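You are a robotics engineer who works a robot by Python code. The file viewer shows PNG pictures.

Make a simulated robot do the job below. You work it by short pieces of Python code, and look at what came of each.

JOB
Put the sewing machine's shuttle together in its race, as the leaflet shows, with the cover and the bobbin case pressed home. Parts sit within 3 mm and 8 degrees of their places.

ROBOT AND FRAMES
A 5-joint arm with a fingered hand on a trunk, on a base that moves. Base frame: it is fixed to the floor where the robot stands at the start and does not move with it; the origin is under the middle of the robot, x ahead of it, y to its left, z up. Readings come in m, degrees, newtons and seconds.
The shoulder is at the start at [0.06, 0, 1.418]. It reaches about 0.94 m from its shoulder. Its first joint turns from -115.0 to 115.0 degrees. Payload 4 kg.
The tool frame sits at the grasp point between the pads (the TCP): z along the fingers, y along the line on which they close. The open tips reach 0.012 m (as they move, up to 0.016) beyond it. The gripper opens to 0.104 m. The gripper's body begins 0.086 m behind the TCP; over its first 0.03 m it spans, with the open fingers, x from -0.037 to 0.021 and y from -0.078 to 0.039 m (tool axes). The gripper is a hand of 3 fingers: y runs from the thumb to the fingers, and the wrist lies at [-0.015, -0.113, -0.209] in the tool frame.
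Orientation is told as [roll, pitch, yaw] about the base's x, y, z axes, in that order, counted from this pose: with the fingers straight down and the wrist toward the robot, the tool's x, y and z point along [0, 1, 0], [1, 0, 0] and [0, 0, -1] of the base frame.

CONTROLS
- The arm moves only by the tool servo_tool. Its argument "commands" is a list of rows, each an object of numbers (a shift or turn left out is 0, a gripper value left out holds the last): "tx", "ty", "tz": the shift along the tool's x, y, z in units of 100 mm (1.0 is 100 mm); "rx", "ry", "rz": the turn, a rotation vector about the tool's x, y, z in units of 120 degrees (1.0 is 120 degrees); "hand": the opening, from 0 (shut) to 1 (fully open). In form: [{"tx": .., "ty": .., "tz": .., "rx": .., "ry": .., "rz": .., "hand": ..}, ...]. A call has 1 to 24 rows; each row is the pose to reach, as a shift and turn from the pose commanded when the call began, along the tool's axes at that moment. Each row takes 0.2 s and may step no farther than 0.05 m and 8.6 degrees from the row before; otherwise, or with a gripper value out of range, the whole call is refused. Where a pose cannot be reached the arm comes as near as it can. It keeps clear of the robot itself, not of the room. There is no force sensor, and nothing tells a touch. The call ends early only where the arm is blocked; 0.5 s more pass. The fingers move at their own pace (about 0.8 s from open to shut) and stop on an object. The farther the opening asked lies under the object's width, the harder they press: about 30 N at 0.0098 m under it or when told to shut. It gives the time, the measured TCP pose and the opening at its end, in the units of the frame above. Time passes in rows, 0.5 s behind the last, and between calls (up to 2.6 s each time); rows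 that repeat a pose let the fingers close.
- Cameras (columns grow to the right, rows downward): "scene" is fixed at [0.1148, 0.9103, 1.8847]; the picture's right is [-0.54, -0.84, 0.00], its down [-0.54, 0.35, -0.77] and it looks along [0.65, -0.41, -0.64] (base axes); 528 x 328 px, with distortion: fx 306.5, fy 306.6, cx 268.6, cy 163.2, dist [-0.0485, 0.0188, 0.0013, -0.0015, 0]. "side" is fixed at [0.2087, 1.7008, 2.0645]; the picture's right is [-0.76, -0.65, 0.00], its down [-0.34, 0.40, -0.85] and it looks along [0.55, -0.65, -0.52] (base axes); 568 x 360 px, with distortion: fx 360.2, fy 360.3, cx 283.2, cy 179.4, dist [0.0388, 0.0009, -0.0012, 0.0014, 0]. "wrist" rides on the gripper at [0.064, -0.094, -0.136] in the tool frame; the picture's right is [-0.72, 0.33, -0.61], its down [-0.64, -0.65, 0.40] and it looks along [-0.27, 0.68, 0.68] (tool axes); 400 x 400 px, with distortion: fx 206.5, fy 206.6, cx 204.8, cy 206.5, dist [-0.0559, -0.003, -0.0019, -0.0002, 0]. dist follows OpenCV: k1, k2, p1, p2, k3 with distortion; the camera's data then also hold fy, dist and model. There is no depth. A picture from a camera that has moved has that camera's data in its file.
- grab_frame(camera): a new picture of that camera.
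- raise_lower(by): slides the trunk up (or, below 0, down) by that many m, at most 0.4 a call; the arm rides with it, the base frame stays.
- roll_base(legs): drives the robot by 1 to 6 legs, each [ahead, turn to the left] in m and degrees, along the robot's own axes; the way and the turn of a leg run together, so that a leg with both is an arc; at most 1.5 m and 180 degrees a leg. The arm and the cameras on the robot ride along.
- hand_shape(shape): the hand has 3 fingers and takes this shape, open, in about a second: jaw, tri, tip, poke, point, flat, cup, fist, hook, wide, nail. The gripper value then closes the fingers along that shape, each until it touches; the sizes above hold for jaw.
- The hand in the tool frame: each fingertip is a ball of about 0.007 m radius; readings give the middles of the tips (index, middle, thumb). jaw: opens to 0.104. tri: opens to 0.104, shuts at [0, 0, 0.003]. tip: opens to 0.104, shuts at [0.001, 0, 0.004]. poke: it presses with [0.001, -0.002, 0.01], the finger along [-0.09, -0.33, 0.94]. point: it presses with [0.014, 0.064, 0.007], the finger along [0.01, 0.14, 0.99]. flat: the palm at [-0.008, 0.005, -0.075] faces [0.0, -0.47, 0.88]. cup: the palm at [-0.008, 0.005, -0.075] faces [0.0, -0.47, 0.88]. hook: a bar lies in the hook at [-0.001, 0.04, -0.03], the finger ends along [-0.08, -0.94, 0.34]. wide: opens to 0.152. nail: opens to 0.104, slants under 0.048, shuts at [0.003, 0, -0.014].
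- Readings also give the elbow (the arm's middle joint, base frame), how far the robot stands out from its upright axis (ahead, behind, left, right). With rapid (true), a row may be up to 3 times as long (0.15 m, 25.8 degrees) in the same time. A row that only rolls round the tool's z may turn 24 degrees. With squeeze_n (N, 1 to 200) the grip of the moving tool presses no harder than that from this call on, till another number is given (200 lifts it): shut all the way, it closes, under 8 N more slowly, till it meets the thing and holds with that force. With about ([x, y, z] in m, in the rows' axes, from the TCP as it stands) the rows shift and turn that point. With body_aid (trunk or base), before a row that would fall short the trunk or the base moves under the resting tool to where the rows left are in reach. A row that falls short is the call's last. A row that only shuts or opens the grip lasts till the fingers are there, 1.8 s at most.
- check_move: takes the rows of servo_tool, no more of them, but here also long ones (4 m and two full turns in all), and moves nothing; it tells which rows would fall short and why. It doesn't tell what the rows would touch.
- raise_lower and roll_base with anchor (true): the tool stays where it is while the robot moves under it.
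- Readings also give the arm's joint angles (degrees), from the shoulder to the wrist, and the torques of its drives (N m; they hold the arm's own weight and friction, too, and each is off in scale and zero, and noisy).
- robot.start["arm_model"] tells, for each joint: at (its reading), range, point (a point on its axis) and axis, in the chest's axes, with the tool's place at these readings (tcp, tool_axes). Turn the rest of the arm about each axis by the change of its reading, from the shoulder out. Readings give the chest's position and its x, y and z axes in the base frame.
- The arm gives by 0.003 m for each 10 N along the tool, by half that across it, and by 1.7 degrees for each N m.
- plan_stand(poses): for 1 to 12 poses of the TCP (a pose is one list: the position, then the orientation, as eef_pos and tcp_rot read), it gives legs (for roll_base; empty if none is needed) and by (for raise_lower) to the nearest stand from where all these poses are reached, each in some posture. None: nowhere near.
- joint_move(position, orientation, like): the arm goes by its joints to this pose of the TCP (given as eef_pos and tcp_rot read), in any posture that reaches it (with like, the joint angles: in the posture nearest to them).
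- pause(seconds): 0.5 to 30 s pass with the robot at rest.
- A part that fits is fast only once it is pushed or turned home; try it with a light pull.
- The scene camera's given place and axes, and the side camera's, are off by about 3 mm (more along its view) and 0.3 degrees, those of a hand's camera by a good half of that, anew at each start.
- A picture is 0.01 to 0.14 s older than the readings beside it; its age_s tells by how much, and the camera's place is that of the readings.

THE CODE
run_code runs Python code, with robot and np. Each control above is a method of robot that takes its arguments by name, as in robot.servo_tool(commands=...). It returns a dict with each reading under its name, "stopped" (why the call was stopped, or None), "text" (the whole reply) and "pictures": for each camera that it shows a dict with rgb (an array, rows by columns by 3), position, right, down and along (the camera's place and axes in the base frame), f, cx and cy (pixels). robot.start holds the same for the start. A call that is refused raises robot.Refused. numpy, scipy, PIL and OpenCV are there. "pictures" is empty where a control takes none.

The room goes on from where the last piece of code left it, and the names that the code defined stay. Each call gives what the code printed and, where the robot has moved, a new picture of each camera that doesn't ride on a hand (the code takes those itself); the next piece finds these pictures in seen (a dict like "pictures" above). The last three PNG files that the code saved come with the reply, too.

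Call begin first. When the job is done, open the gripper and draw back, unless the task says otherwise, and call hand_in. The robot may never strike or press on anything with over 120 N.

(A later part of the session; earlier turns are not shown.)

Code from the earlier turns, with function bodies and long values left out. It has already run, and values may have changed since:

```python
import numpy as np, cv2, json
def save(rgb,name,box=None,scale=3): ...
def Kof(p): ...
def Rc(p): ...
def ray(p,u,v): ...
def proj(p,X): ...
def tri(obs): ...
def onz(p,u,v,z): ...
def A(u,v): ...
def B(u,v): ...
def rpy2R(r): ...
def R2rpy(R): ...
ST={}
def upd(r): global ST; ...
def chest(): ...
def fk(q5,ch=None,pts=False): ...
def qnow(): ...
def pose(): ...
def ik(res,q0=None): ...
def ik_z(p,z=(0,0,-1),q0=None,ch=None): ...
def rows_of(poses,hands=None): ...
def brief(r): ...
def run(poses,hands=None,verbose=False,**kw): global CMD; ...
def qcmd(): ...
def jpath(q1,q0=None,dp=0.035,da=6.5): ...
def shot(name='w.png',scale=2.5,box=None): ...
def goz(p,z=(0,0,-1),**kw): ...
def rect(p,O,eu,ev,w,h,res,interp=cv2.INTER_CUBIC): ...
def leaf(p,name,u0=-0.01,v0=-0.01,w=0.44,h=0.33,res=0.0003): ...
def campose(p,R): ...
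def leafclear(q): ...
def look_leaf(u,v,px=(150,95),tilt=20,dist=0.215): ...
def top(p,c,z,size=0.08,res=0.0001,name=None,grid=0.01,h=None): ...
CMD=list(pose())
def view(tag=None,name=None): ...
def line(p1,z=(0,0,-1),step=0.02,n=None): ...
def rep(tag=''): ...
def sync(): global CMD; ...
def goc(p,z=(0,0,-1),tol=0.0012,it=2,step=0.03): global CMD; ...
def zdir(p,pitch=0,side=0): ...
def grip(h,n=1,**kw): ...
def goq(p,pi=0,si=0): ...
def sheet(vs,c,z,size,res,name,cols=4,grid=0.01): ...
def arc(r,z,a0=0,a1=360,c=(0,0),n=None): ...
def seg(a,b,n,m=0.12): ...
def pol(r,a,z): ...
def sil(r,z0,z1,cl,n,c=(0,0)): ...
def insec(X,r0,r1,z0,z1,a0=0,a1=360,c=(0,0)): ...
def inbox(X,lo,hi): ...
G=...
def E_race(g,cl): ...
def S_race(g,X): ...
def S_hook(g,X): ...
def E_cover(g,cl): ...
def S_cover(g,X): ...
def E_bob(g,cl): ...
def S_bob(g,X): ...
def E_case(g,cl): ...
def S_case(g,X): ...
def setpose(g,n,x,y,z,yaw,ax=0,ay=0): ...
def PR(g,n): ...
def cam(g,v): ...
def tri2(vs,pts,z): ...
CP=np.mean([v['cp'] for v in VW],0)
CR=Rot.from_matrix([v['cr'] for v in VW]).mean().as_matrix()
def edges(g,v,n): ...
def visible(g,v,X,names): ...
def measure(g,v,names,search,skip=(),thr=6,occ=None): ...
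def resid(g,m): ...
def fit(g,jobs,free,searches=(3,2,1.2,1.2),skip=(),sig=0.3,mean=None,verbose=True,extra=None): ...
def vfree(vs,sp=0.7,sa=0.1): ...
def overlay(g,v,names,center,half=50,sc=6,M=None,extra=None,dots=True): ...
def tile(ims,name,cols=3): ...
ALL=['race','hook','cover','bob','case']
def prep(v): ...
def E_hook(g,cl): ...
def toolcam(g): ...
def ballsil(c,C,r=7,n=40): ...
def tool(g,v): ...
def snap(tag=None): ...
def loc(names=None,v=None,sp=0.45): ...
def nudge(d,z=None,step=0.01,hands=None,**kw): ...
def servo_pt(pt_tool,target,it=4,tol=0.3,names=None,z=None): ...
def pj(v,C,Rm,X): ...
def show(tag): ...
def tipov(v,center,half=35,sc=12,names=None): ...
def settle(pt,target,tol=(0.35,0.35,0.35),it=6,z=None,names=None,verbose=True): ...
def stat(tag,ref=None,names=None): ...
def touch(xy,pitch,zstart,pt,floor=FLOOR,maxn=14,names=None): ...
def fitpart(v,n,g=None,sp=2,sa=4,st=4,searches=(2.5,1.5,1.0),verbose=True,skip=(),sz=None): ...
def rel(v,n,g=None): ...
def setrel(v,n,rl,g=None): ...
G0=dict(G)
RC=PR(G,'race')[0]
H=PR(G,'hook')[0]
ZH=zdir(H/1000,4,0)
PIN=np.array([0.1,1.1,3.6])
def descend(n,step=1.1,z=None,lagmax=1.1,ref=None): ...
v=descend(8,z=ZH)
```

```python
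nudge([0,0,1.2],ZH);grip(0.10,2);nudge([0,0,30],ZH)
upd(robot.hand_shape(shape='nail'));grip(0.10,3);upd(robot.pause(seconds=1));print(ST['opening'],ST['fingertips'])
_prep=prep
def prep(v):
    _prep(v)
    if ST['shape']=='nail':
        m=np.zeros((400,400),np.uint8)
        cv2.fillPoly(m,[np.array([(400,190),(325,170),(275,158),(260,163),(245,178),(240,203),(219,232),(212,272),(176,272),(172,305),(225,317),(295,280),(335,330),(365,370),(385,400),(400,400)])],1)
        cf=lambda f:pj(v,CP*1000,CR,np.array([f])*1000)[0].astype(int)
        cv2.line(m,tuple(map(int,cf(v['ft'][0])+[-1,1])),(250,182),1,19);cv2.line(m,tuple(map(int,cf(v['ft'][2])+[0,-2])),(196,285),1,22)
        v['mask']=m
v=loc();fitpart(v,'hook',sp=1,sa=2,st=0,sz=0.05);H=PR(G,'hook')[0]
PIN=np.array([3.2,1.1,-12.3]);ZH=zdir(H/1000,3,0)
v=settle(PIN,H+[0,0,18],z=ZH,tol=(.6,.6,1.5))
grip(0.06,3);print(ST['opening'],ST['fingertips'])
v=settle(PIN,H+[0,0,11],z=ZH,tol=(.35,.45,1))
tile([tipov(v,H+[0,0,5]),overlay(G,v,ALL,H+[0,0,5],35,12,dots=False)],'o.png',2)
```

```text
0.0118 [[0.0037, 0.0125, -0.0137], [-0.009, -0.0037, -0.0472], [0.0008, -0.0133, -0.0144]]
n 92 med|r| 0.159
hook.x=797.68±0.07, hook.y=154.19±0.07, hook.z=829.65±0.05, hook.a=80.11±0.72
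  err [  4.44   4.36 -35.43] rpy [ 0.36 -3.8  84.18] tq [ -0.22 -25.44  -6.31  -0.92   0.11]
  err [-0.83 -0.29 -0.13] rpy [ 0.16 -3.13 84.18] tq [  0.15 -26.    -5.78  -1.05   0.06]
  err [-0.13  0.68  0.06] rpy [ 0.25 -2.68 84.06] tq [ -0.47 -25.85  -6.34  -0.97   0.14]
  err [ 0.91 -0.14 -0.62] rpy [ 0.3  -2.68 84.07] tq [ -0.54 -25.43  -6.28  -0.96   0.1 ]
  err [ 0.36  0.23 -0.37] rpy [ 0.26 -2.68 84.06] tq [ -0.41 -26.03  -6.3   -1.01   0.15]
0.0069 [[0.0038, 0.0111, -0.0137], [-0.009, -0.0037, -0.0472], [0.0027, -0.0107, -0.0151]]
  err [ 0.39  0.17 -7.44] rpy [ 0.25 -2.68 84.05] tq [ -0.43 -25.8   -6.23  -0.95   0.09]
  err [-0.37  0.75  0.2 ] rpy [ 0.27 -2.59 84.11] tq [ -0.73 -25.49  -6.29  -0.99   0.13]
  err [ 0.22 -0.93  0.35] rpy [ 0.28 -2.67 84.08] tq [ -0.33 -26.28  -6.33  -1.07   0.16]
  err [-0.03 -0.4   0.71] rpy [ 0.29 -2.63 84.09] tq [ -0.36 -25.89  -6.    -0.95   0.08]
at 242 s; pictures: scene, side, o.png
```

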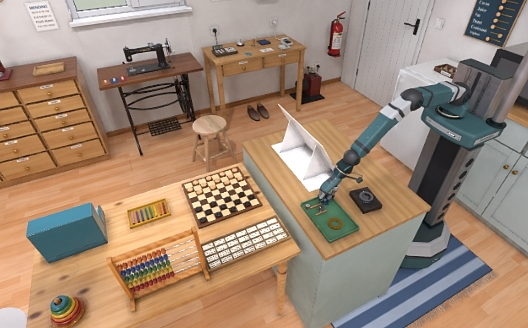

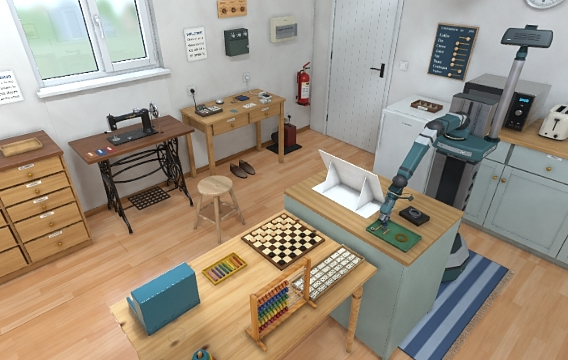

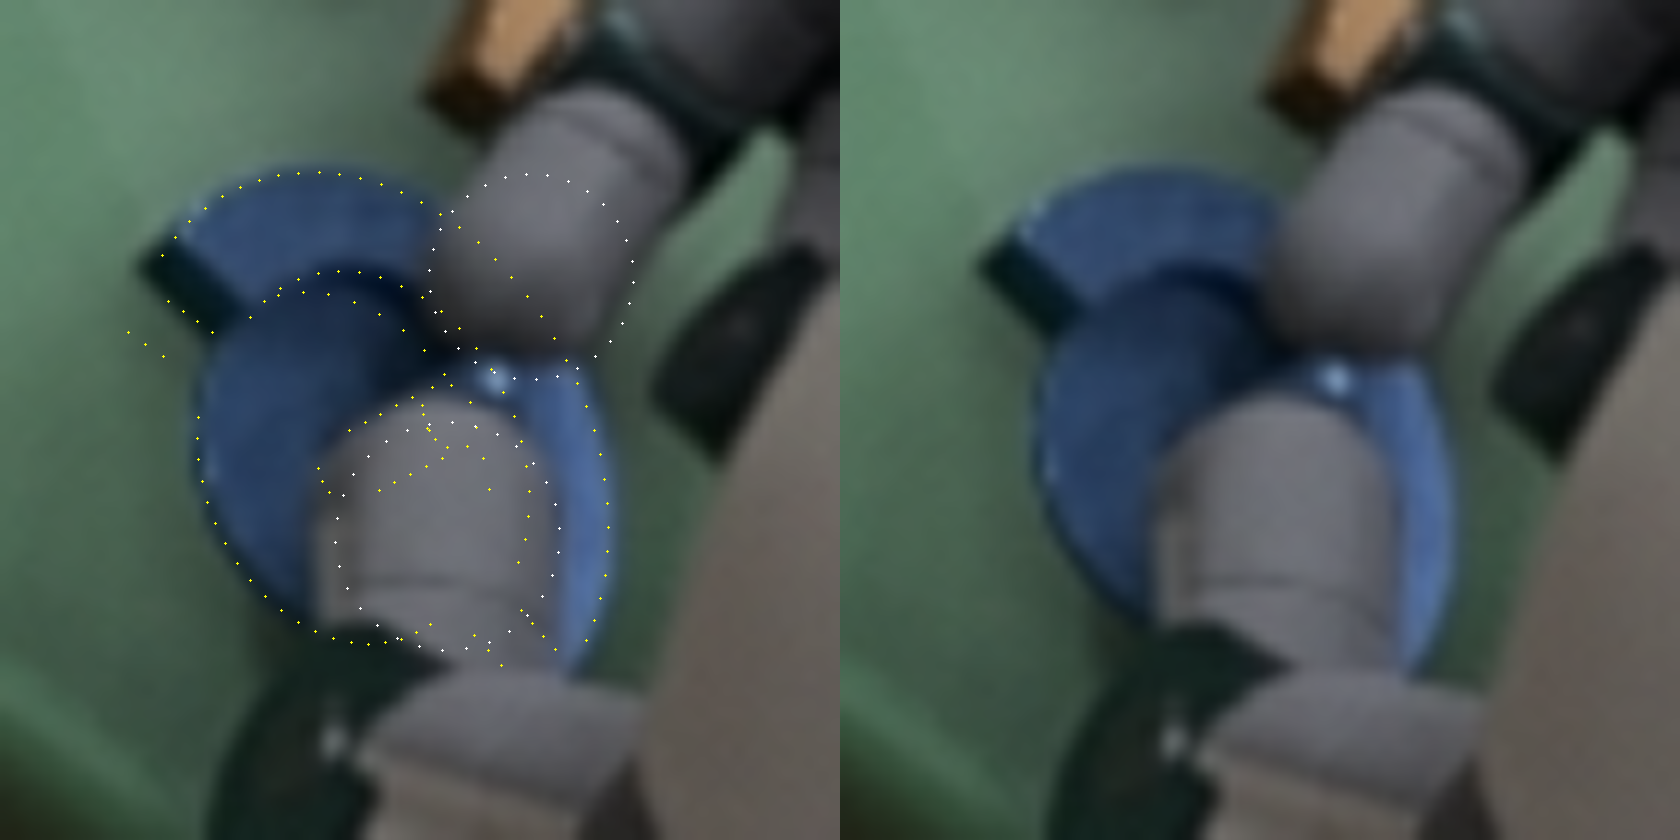

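```python
G['hook.a']=72.2;fitpart(v,'hook',sp=1,sa=1.5,st=0,sz=0.05,searches=(1.5,1,1));H=PR(G,'hook')[0]
v=descend(8,z=ZH,lagmax=0.9)
fitpart(v,'hook',sp=1,sa=1.5,st=0,sz=0.05,searches=(1.5,1,1))
tile([tipov(v,H+[0,0,5]),overlay(G,v,ALL,H+[0,0,5],35,12,dots=False)],'o.png',2)
```

```text
n 50 med|r| 0.109
hook.x=797.92±0.08, hook.y=155.06±0.09, hook.z=829.65±0.05, hook.a=69.92±0.50
  [-0.45 -0.31  9.1 ] lag -0.09 dtq [-0.04  0.02 -0.2   0.    0.01] 0.0078
  [-0.28 -1.7   8.75] lag 0.65 dtq [ 0.27 -0.05 -0.19  0.14  0.02] 0.0078
  [-0.34 -1.5   8.12] lag 1.13 dtq [ 0.04  0.55  0.3   0.24 -0.01] 0.0078
n 40 med|r| 0.066
hook.x=797.85±0.10, hook.y=155.08±0.11, hook.z=829.65±0.05, hook.a=70.15±0.51
at 243 s; pictures: scene, side, o.png
```

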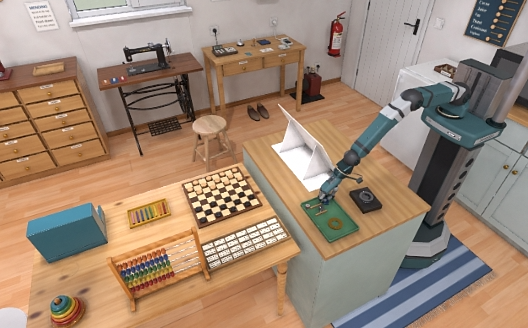

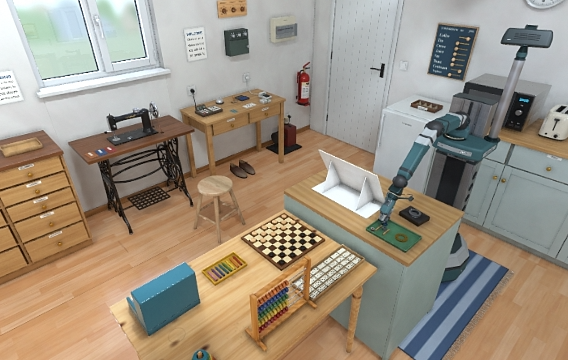

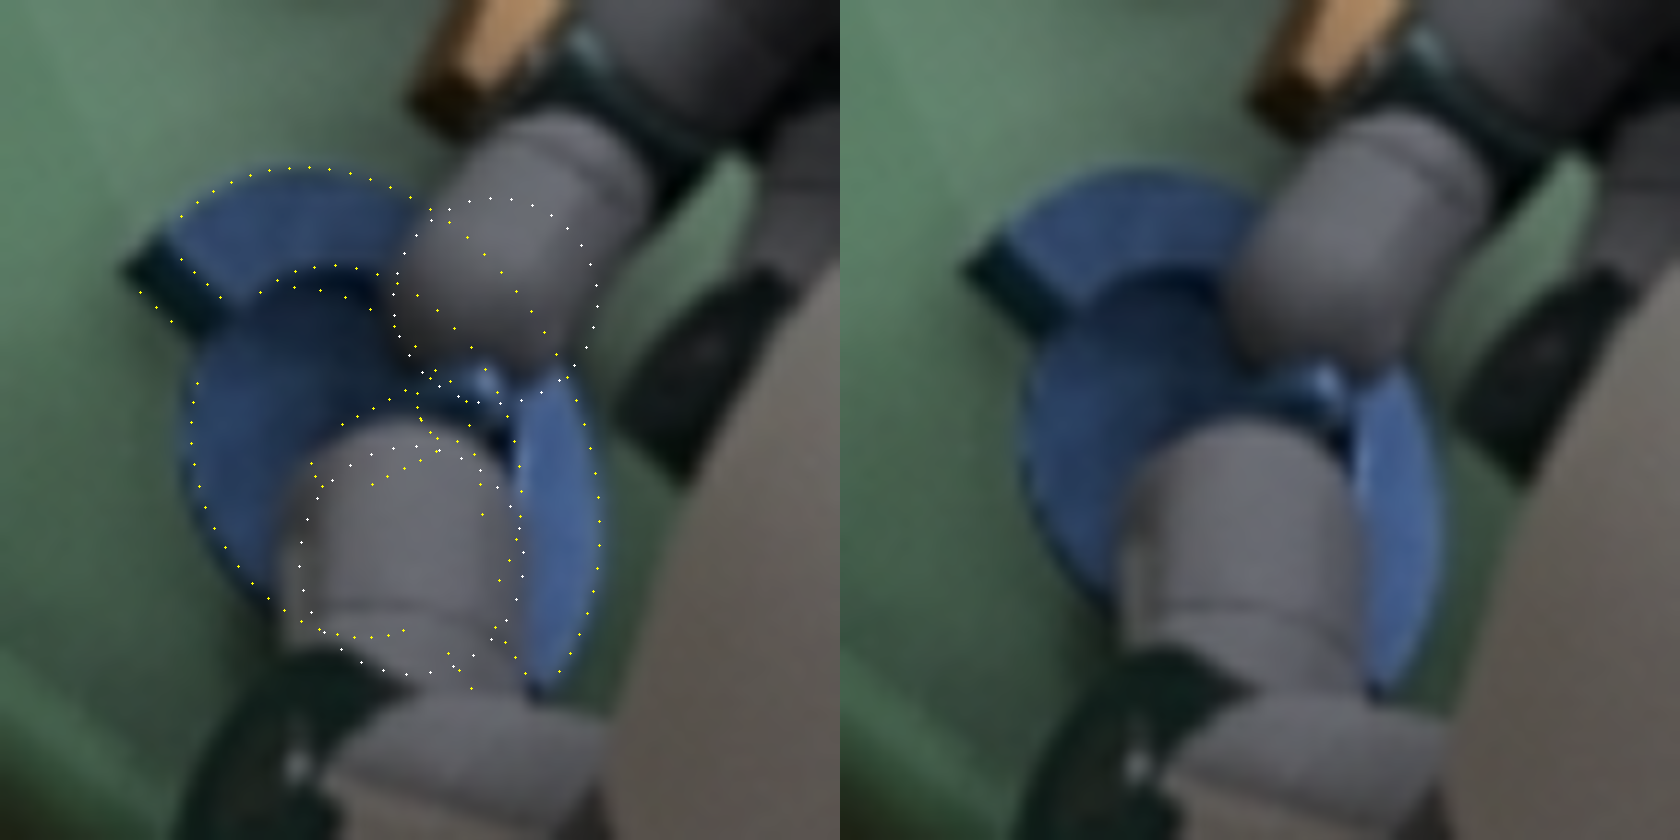

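```python
nudge([0,1,3.5],ZH);grip(0.105,3);print(ST['opening'],ST['fingertips'])
v=settle(PIN,H+[0,-0.5,10],z=ZH,tol=(.4,.6,1))
v=descend(8,z=ZH,lagmax=0.9)
fitpart(v,'hook',sp=1,sa=1.5,st=0,sz=0.05,searches=(1.5,1,1))
tile([tipov(v,H+[0,0,5]),overlay(G,v,ALL,H+[0,0,5],35,12,dots=False)],'o.png',2)
```

```text
0.01 [[0.0027, 0.0125, -0.0149], [-0.009, -0.0037, -0.0472], [0.0032, -0.0139, -0.0141]]
  err [ 0.17 -0.06 -1.37] rpy [ 0.26 -2.68 84.04] tq [ -0.28 -25.58  -6.11  -0.89   0.04]
  err [-0.52  0.48 -0.13] rpy [ 0.25 -2.66 84.04] tq [ -0.46 -25.17  -6.    -0.88   0.1 ]
  err [-0.29 -1.02  0.27] rpy [ 0.24 -2.69 84.03] tq [ -0.52 -26.28  -5.58  -1.     0.07]
  err [0.28 0.04 0.92] rpy [ 0.29 -2.65 84.1 ] tq [ -0.5  -25.96  -6.46  -0.99   0.16]
  [-0.42 -0.38  8.27] lag 0.29 dtq [ 0.13  0.15  0.51  0.03 -0.02] 0.01
  [-0.5  -0.28  7.82] lag 0.95 dtq [ 0.1   0.24  0.48  0.3  -0.09] 0.01
n 49 med|r| 0.089
hook.x=797.76±0.09, hook.y=155.02±0.10, hook.z=829.65±0.05, hook.a=69.90±0.48
at 248 s; pictures: scene, side, o.png
```

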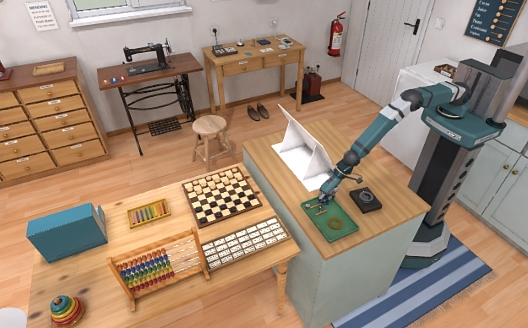

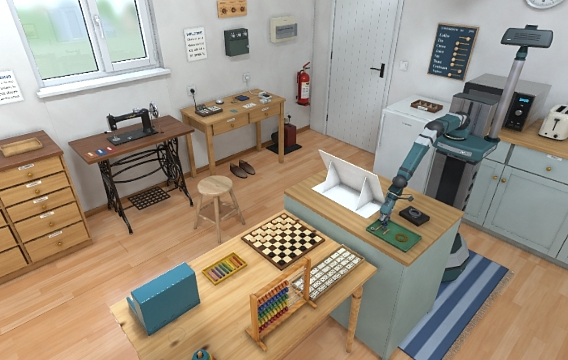

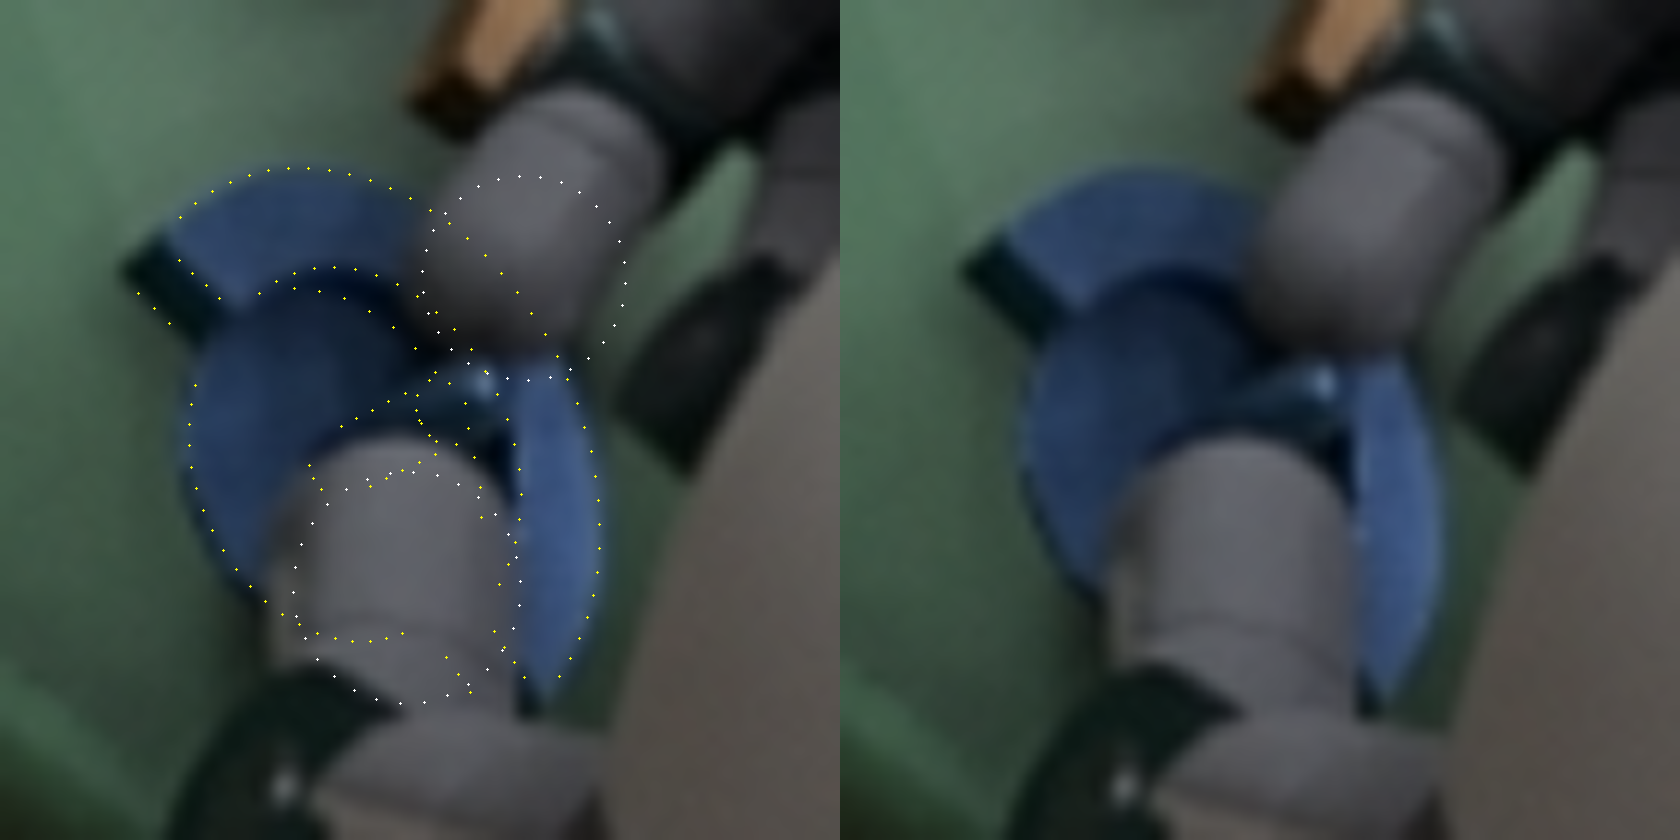

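```python
grip(0.0,4,squeeze_n=5);v=stat('shut')
fitpart(v,'hook',sp=1,sa=1.5,st=0,sz=0.05,searches=(2,1,1));HR=rel(v,'hook');print(HR[0])
vs=[v]
nudge([0,0,5],ZH,step=0.002)
def track(n='hook',sp=0.7,sa=2,st=3,names=None,searches=(1.5,1,1)):
    global HR
    v=loc(names);setrel(v,n,HR);fitpart(v,n,sp=sp,sa=sa,st=st,searches=searches);HR=rel(v,n);print('   rel',np.round(HR[0],2),'open',ST['opening'],'t',ST['time'],(v['ft'][[0,2]]*1000).tolist());return v
v=track();vs.append(v)
for i in range(3):
    upd(robot.pause(seconds=5));v=track();vs.append(v)
c=PR(G,'hook')[0]+[0,0,5]
tile([overlay(G,a,ALL,c,35,8,dots=False) for a in vs]+[overlay(G,v,ALL,c,35,8)],'o.png',3)
```

```text
shut pin-ref [-0.87 -0.63  7.59] cmd [0.78 0.48 8.88] rpy [ 0.31 -2.59 84.11] tq [ -0.34 -24.83  -5.99  -0.84   0.09] ft [[3.9, 5.5, -14.4], [2.7, -9.799999999999999, -14.8]] open 0.0021
n 39 med|r| 0.097
hook.x=797.83±0.10, hook.y=153.61±0.11, hook.z=829.65±0.05, hook.a=72.13±0.50
[ 2.2965  0.0167 -4.7467]
n 37 med|r| 0.095
hook.x=797.65±0.23, hook.y=152.42±0.39, hook.z=833.02±0.51, hook.a=70.26±0.80, hook.tx=-1.87±0.78, hook.ty=0.59±0.74
   rel [ 2.6  -0.59 -4.18] open 0.002 t 250.5 [[3.9, 5.5, -14.4], [2.7, -9.799999999999999, -14.8]]
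n 38 med|r| 0.121
hook.x=797.13±0.23, hook.y=152.48±0.40, hook.z=833.01±0.51, hook.a=68.85±0.80, hook.tx=-1.04±0.82, hook.ty=1.57±0.71
   rel [ 3.06 -0.69 -4.11] open 0.002 t 255.5 [[3.9, 5.5, -14.4], [3.2, -11.6, -14.9]]
n 39 med|r| 0.12
hook.x=797.67±0.24, hook.y=152.39±0.40, hook.z=833.01±0.52, hook.a=72.15±0.76, hook.tx=-2.02±0.85, hook.ty=-0.05±0.74
   rel [ 2.52 -0.73 -4.1 ] open 0.0019 t 260.5 [[3.9, 5.5, -14.4], [1.8, -10.7, -15.0]]
n 39 med|r| 0.092
hook.x=797.46±0.23, hook.y=152.60±0.39, hook.z=832.96±0.51, hook.a=71.83±0.72, hook.tx=-0.48±0.76, hook.ty=1.31±0.69
   rel [ 2.75 -0.55 -4.07] open 0.0009 t 265.5 [[3.9, 6.7, -15.0], [1.8, -10.7, -15.0]]
at 266 s; pictures: scene, side, o.png
```

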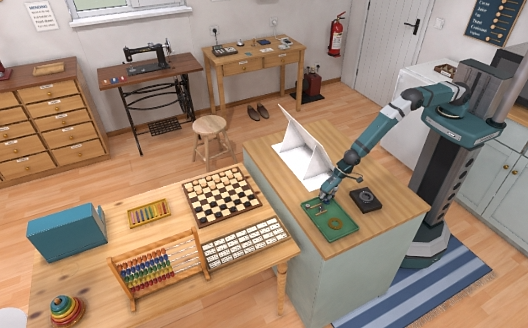

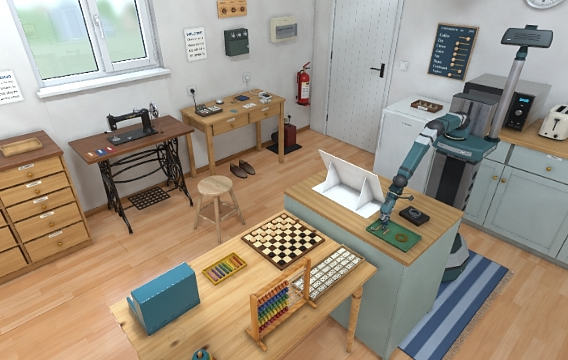

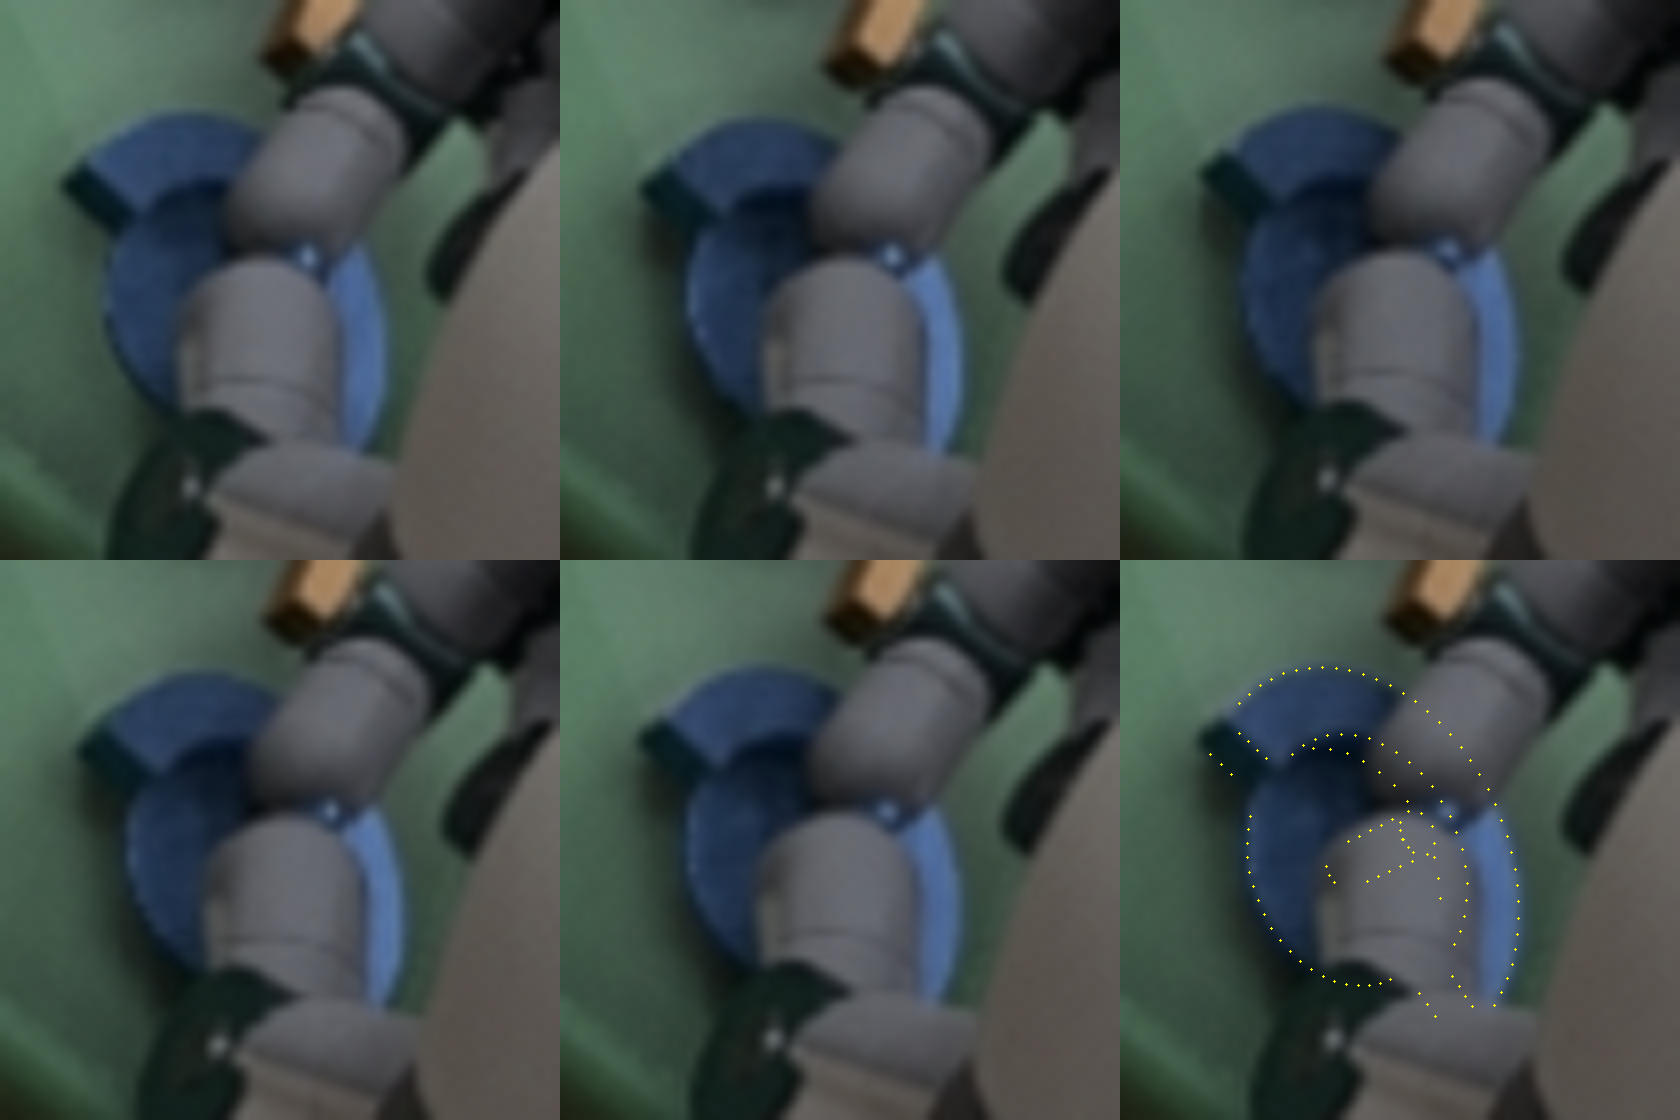

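```python
def smooth(p1,z,vmax=0.012):
    p0=CMD[0].copy();z0=CMD[1][:,2].copy();p1=np.array(p1,float);n=max(3,int(np.ceil(1.57*np.linalg.norm(p1-p0)/vmax)));q=qcmd();P=[]
    for i in range(1,n+1):
        t=(1-np.cos(np.pi*i/n))/2;q,e=ik_z(p0+(p1-p0)*t,z0+(np.array(z)-z0)*t,q);assert e<5e-4;P.append(fk(q))
    return run(P+[P[-1]])
def carry_to(n,target,z,v,vmax=0.012):
    """move so that the held part's origin comes to target (mm)"""
    p,R=v['T'];off=CMD[0]*1000-p
    q,_=ik_z(np.array(target)/1000,z);R1=fk(q)[1]
    return smooth((np.array(target)-R1@HR[0]+off)/1000,z,vmax)
smooth(CMD[0]+[0,0,0.039],ZH,0.008);v=track()
if np.abs(HR[0]-[2.7,-.6,-4.1]).max()<1.5:
    ZR=zdir(RC/1000,3,1.2)
    carry_to('hook',RC+[0,0,14],ZR,v);v=track(names=['race','cover']);print(PR(G,'hook')[0]-RC)
c=PR(G,'hook')[0]
tile([overlay(G,v,ALL,c,50,8),overlay(G,v,ALL,c,50,8,dots=False)],'o.png',2)
```

```text
n 40 med|r| 0.15
hook.x=798.21±0.23, hook.y=153.14±0.39, hook.z=874.02±0.51, hook.a=71.41±0.74, hook.tx=0.21±0.68, hook.ty=1.51±0.73
   rel [ 2.93 -0.75 -3.99] open 0.0009 t 267.7 [[3.9, 6.7, -15.0], [1.8, -10.7, -15.0]]
n 42 med|r| 0.154
hook.x=700.75±0.18, hook.y=2.08±0.42, hook.z=871.08±0.51, hook.a=74.18±0.82, hook.tx=-2.66±0.78, hook.ty=3.69±0.64
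   rel [ 3.   -0.86 -4.02] open 0.0018 t 273.1 [[3.9, 6.7, -15.0], [2.9, -9.9, -16.400000000000002]]
[ 0.6294  0.7753 13.2593]
at 273 s; pictures: scene, side, o.png
```

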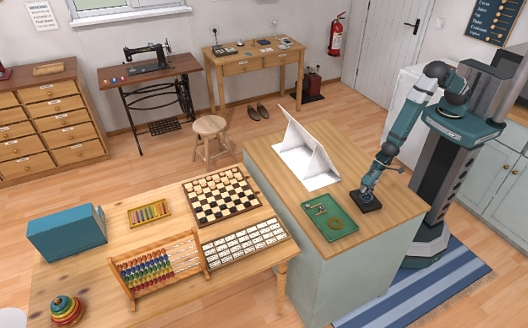

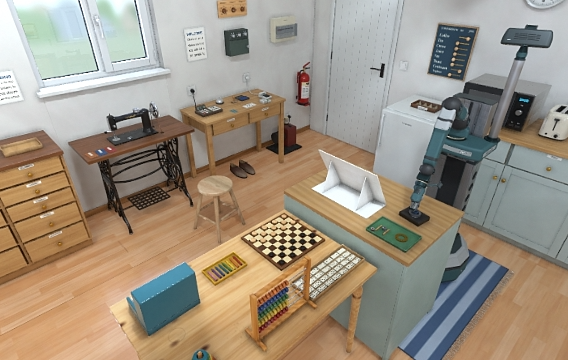

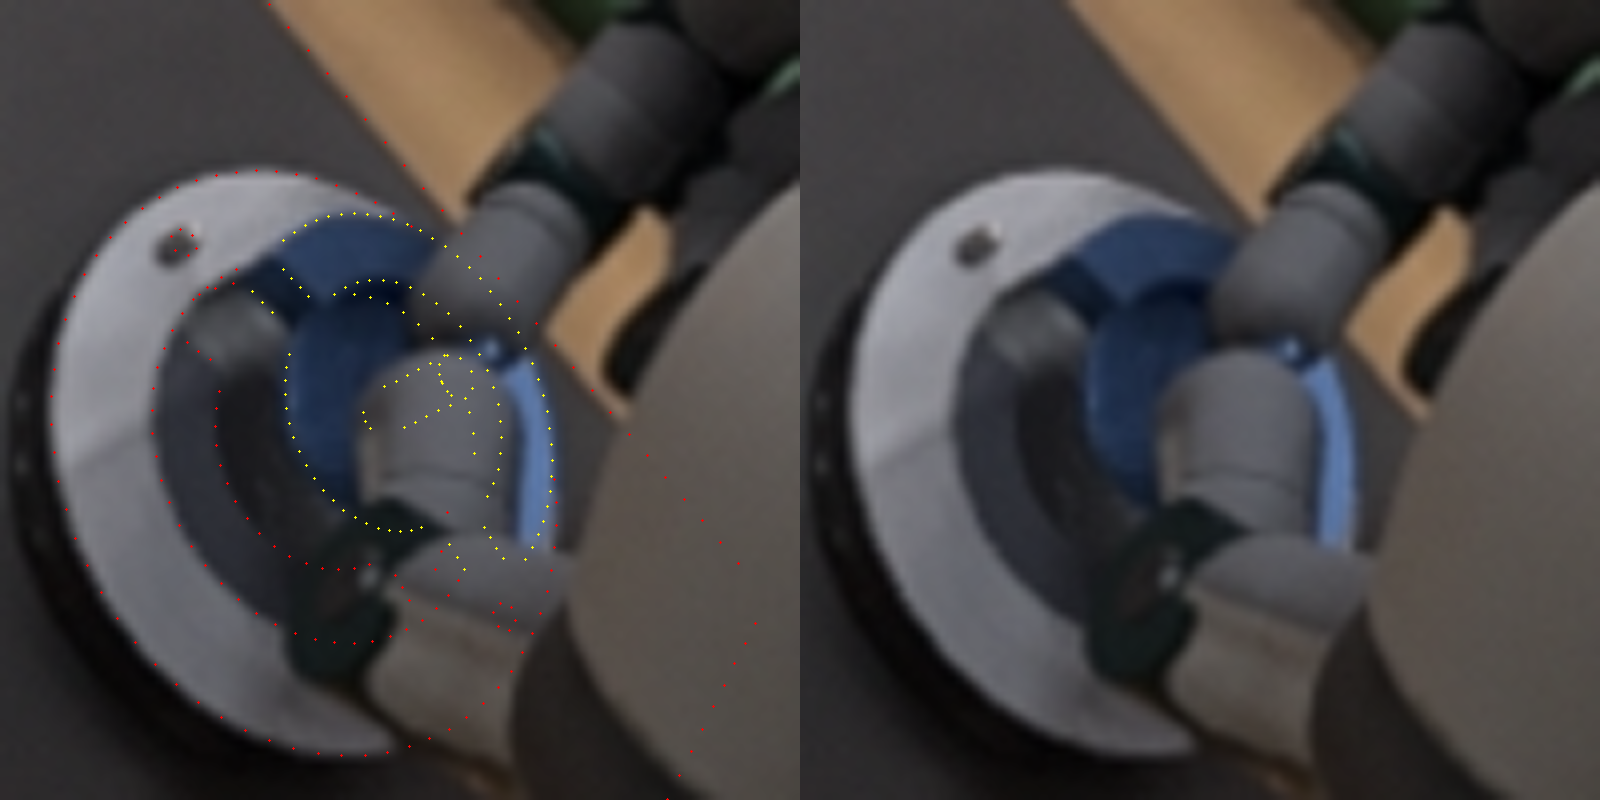

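```python
ZR=zdir(RC/1000,4.5,-0.7)
NM=['race','cover']
carry_to('hook',RC+[0,-0.3,9],ZR,v,0.005)
def align(n,target,tol,z,it=6,**kw):
    for i in range(it+1):
        v=track(n,**kw);e=np.array(target)-PR(G,n)[0];print('  err',np.round(e,2))
        if np.all(np.abs(e)<tol) or i==it: return v
        if np.linalg.norm(e)<1.2:
            c=CMD[0].copy();q=qcmd();run([fk(ik_z(c+(0.7*e+d)/1000,z,q)[0]) for d in(np.array([0,0,2.]),np.zeros(3),np.zeros(3))])
        else: nudge(e,z)
v=align('hook',RC+[0,-0.4,8],(.3,.35,.8),ZR,names=NM,sp=0.4)
def lower(n,ref,steps,z,step=1.1,lagmax=1.0,zmin=-99,**kw):
    v=loc(kw.get('names'));base=v['tq'];lag0=v['T'][0][2]-CMD[0][2]*1000
    for i in range(steps):
        nudge([0,0,-step],z);v=track(n,**kw);lag=v['T'][0][2]-CMD[0][2]*1000-lag0
        print('  part-ref',np.round(PR(G,n)[0]-ref,2),'lag',round(lag,2),'dtq',np.round(v['tq']-base,2))
        if lag>lagmax or PR(G,n)[0][2]-ref[2]<zmin: break
    return v
v=lower('hook',RC,4,ZR,names=NM,sp=0.4)
c=PR(G,'hook')[0]
tile([overlay(G,v,ALL,c,50,8),overlay(G,v,ALL,c,50,8,dots=False)],'o.png',2)
```

```text
n 42 med|r| 0.141
hook.x=700.02±0.13, hook.y=0.33±0.27, hook.z=867.73±0.30, hook.a=79.06±0.72, hook.tx=-0.50±0.71, hook.ty=-2.11±0.80
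   rel [ 2.73 -0.68 -4.28] open 0.0012 t 274.1 [[3.9, 6.7, -15.0], [1.8, -10.7, -15.4]]
  err [ 0.1   0.57 -1.91]
n 36 med|r| 0.123
hook.x=699.49±0.14, hook.y=2.44±0.27, hook.z=865.47±0.30, hook.a=77.57±0.77, hook.tx=0.84±0.76, hook.ty=-5.00±0.92
   rel [ 2.7  -0.51 -4.43] open 0.0012 t 274.5 [[3.9, 6.7, -15.0], [1.8, -10.7, -15.4]]
  err [ 0.63 -1.54  0.35]
n 40 med|r| 0.165
hook.x=700.26±0.14, hook.y=0.60±0.26, hook.z=866.27±0.30, hook.a=77.44±0.77, hook.tx=0.46±0.72, hook.ty=-6.36±0.90
   rel [ 2.75 -0.41 -4.54] open 0.0012 t 275.2 [[3.9, 6.7, -15.0], [1.8, -10.7, -15.4]]
  err [-0.14  0.3  -0.45]
n 41 med|r| 0.116
hook.x=700.93±0.14, hook.y=-0.15±0.26, hook.z=865.14±0.30, hook.a=76.70±0.97, hook.tx=0.38±0.84, hook.ty=-7.18±1.49
   rel [ 2.83 -0.4  -4.6 ] open 0.0012 t 275.7 [[3.9, 6.7, -15.0], [1.8, -10.7, -15.4]]
  part-ref [ 0.81 -1.45  7.32] lag -0.1 dtq [ 0.31  0.78 -0.64 -0.23 -0.03]
n 39 med|r| 0.156
hook.x=700.79±0.14, hook.y=0.05±0.26, hook.z=863.92±0.31, hook.a=78.42±1.08, hook.tx=-0.10±0.88, hook.ty=-7.73±1.81
   rel [ 2.7  -0.46 -4.64] open 0.0012 t 276.2 [[3.9, 6.7, -15.0], [1.8, -10.7, -15.4]]
  part-ref [ 0.67 -1.25  6.1 ] lag -0.25 dtq [ 0.65  0.66 -0.14 -0.14 -0.04]
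n 40 med|r| 0.099
hook.x=701.01±0.13, hook.y=0.04±0.26, hook.z=863.42±0.30, hook.a=81.12±0.78, hook.tx=-0.87±0.73, hook.ty=-2.83±1.06
   rel [ 2.43 -0.49 -4.72] open 0.0016 t 276.7 [[3.9, 6.7, -15.0], [1.8, -10.7, -15.4]]
  part-ref [ 0.89 -1.26  5.6 ] lag 0.27 dtq [ 0.17  0.9  -0.03  0.06  0.  ]
n 41 med|r| 0.128
hook.x=701.04±0.13, hook.y=0.14±0.26, hook.z=863.20±0.30, hook.a=81.67±0.72, hook.tx=-0.89±0.62, hook.ty=-2.02±0.84
   rel [ 2.32 -0.35 -4.9 ] open 0.002 t 277.2 [[4.0, 6.1000000000000005, -14.200000000000001], [1.8, -10.7, -15.4]]
  part-ref [ 0.91 -1.16  5.38] lag 0.95 dtq [0.   2.35 0.19 0.14 0.  ]
at 277 s; pictures: scene, side, o.png
```

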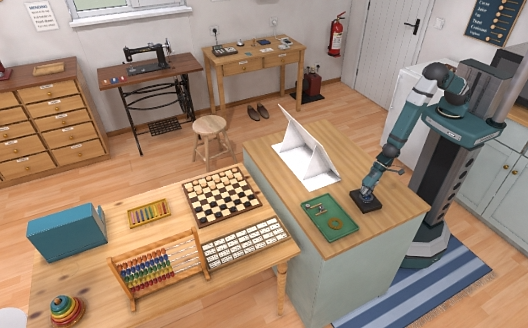

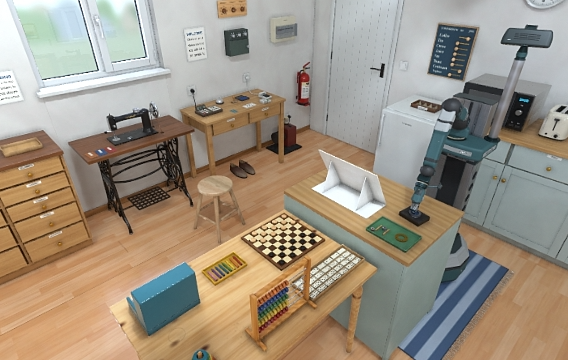

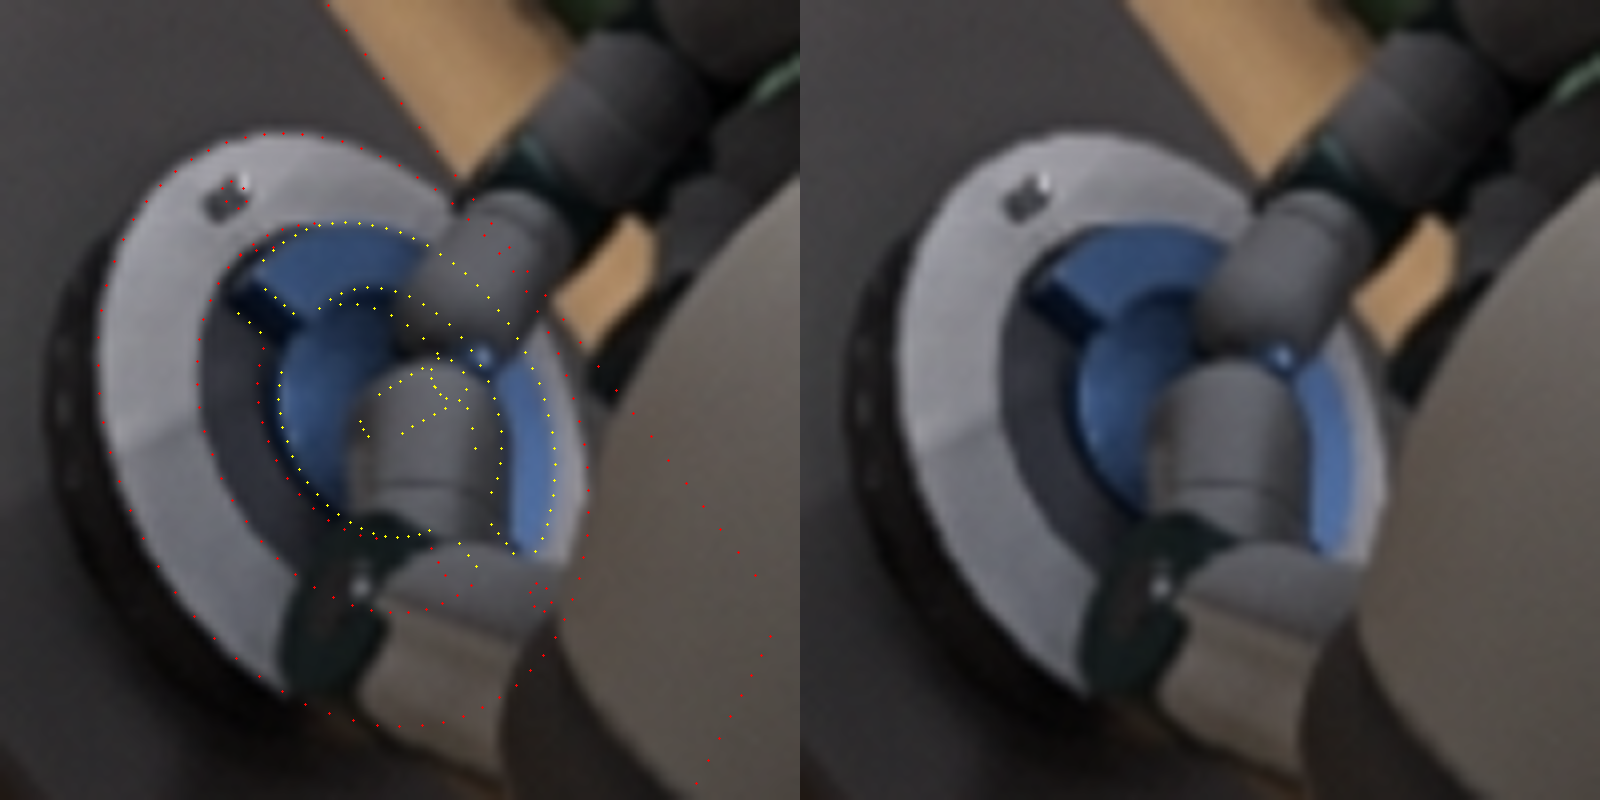

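```python
ZR=zdir(RC/1000,4.5,1.6)
carry_to('hook',RC+[0,-0.4,8.3],ZR,v,0.003)
v=track(names=NM,sp=0.3,st=1.5);print(PR(G,'hook')[0]-RC)
c=PR(G,'hook')[0]
tile([overlay(G,v,ALL,c,40,10),overlay(G,v,ALL,c,40,10,dots=False)],'o.png',2)
```

```text
n 36 med|r| 0.182
hook.x=699.35±0.11, hook.y=0.02±0.20, hook.z=864.53±0.23, hook.a=74.47±0.83, hook.tx=-0.74±0.73, hook.ty=0.60±1.00
   rel [ 2.84 -0.61 -4.56] open 0.0016 t 278.1 [[4.7, 7.0, -14.1], [3.6, -9.799999999999999, -14.4]]
[-0.7698 -1.2849  6.7116]
at 278 s; pictures: scene, side, o.png
```

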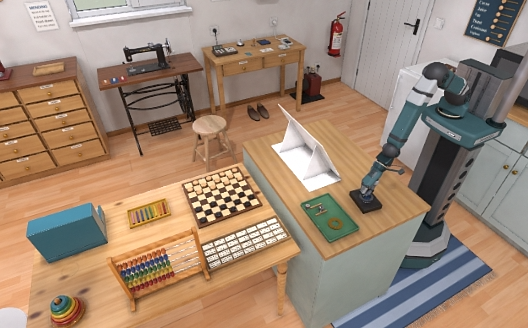

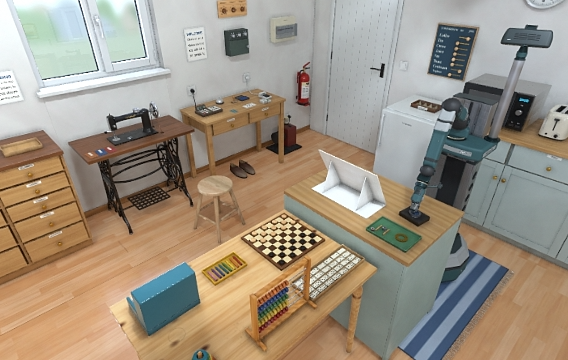

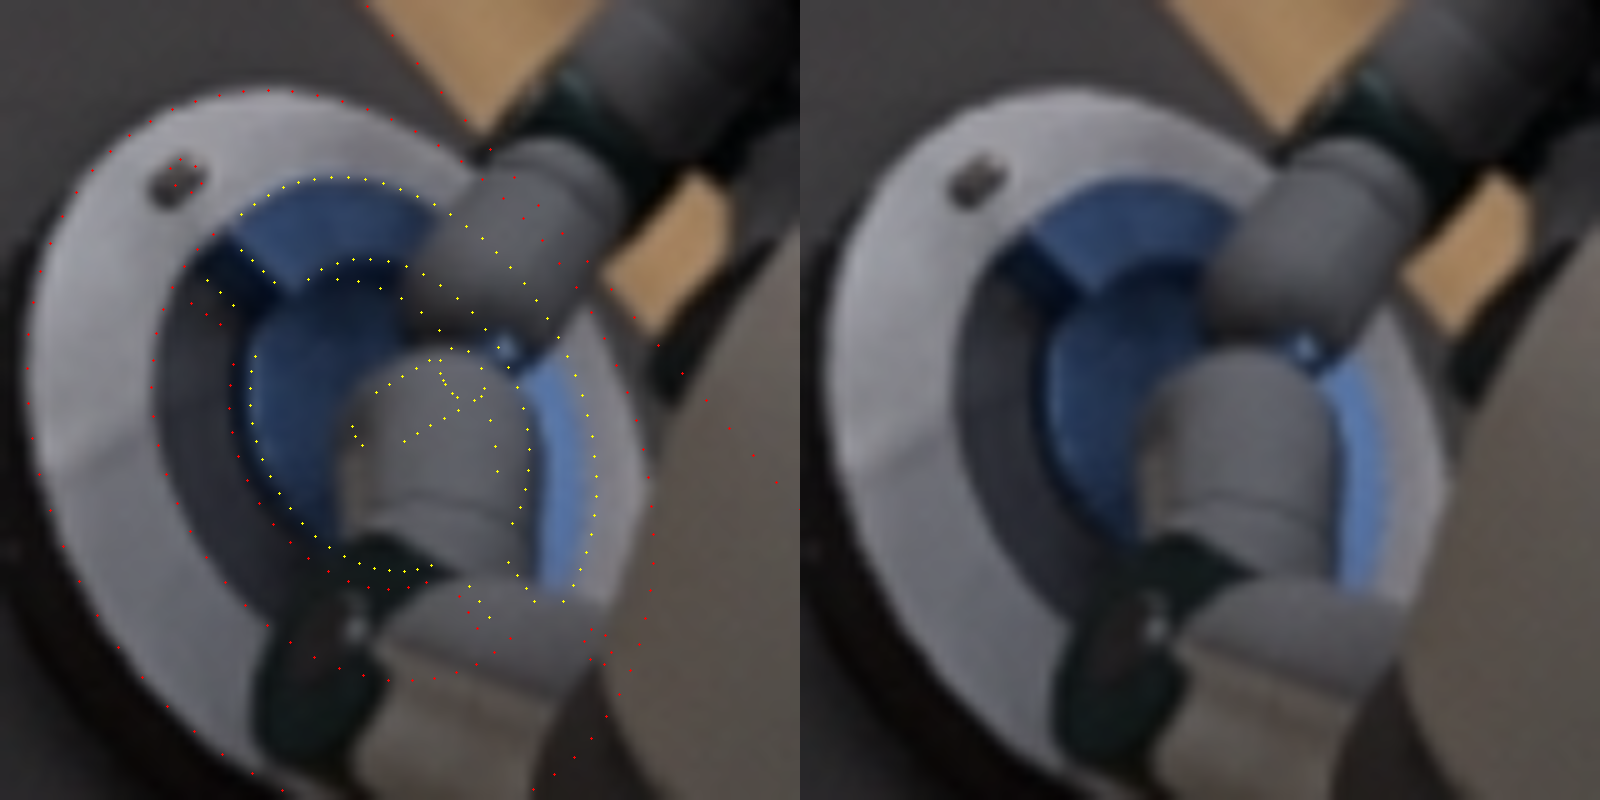

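```python
def insert(n,ref,xy,zgoal,z,step=1.0,maxlag=1.0,it=12,gain=0.8,**kw):
    """go down by steps while steering the part to ref+xy; never leads by more than maxlag"""
    global LAG0
    for i in range(it):
        v=track(n,**kw);o=PR(G,n)[0]-ref;lag=v['T'][0][2]-CMD[0][2]*1000-LAG0
        print('  >> part-ref',np.round(o,2),'lag',round(lag,2),'tq',v['tq'])
        if o[2]<zgoal: break
        dz=-min(step,max(0,maxlag+0.5-lag)) if lag<maxlag else 0
        nudge(np.r_[gain*(np.array(xy)-o[:2]),dz],z)
    return v
LAG0=v['T'][0][2]-CMD[0][2]*1000
v=insert('hook',RC,(0,-0.3),3.5,ZR,it=5,names=NM,sp=0.3,st=1)
c=PR(G,'hook')[0]
tile([overlay(G,v,ALL,c,40,10),overlay(G,v,ALL,c,40,10,dots=False)],'o.png',2)
```

```text
n 37 med|r| 0.131
hook.x=699.26±0.11, hook.y=-0.04±0.20, hook.z=864.44±0.23, hook.a=73.56±0.72, hook.tx=-0.68±0.65, hook.ty=0.51±0.77
   rel [ 2.93 -0.67 -4.48] open 0.0016 t 278.1 [[4.7, 7.0, -14.1], [3.6, -9.799999999999999, -14.4]]
  >> part-ref [-0.86 -1.34  6.62] lag -0.01 tq [  0.16 -21.17  -4.21  -0.85   0.1 ]
n 32 med|r| 0.098
hook.x=699.74±0.11, hook.y=1.75±0.20, hook.z=863.32±0.23, hook.a=73.14±0.73, hook.tx=-0.56±0.62, hook.ty=0.23±0.74
   rel [ 2.98 -0.62 -4.49] open 0.0016 t 278.7 [[4.7, 7.0, -14.1], [3.6, -9.799999999999999, -14.4]]
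  >> part-ref [-0.38  0.45  5.5 ] lag -0.15 tq [ -0.09 -20.81  -4.22  -0.88   0.02]
n 31 med|r| 0.137
hook.x=699.89±0.11, hook.y=1.74±0.20, hook.z=861.93±0.23, hook.a=71.72±0.76, hook.tx=-0.90±0.64, hook.ty=0.51±0.78
   rel [ 2.91 -0.54 -4.54] open 0.0016 t 279.4 [[4.7, 7.0, -14.1], [3.6, -9.799999999999999, -14.4]]
  >> part-ref [-0.23  0.44  4.1 ] lag -0.59 tq [ -0.75 -21.09  -4.05  -1.12   0.13]
n 33 med|r| 0.144
hook.x=699.84±0.11, hook.y=0.81±0.20, hook.z=862.27±0.23, hook.a=70.93±0.72, hook.tx=-0.64±0.61, hook.ty=1.30±0.74
   rel [ 3.15 -0.25 -4.65] open 0.0014 t 279.9 [[4.7, 7.0, -14.1], [3.6, -9.799999999999999, -14.4]]
  >> part-ref [-0.28 -0.49  4.45] lag 0.61 tq [ -0.09 -20.78  -3.78  -0.65   0.13]
n 33 med|r| 0.228
hook.x=700.15±0.12, hook.y=1.54±0.21, hook.z=861.10±0.24, hook.a=70.34±0.88, hook.tx=-1.20±0.70, hook.ty=1.27±0.87
   rel [ 2.78 -0.21 -4.77] open 0.0014 t 280.5 [[4.7, 7.0, -14.1], [3.6, -9.799999999999999, -14.4]]
  >> part-ref [0.03 0.24 3.28] lag 0.22 tq [ -0.78 -19.54  -3.39  -0.48   0.09]
at 280 s; pictures: scene, side, o.png
```

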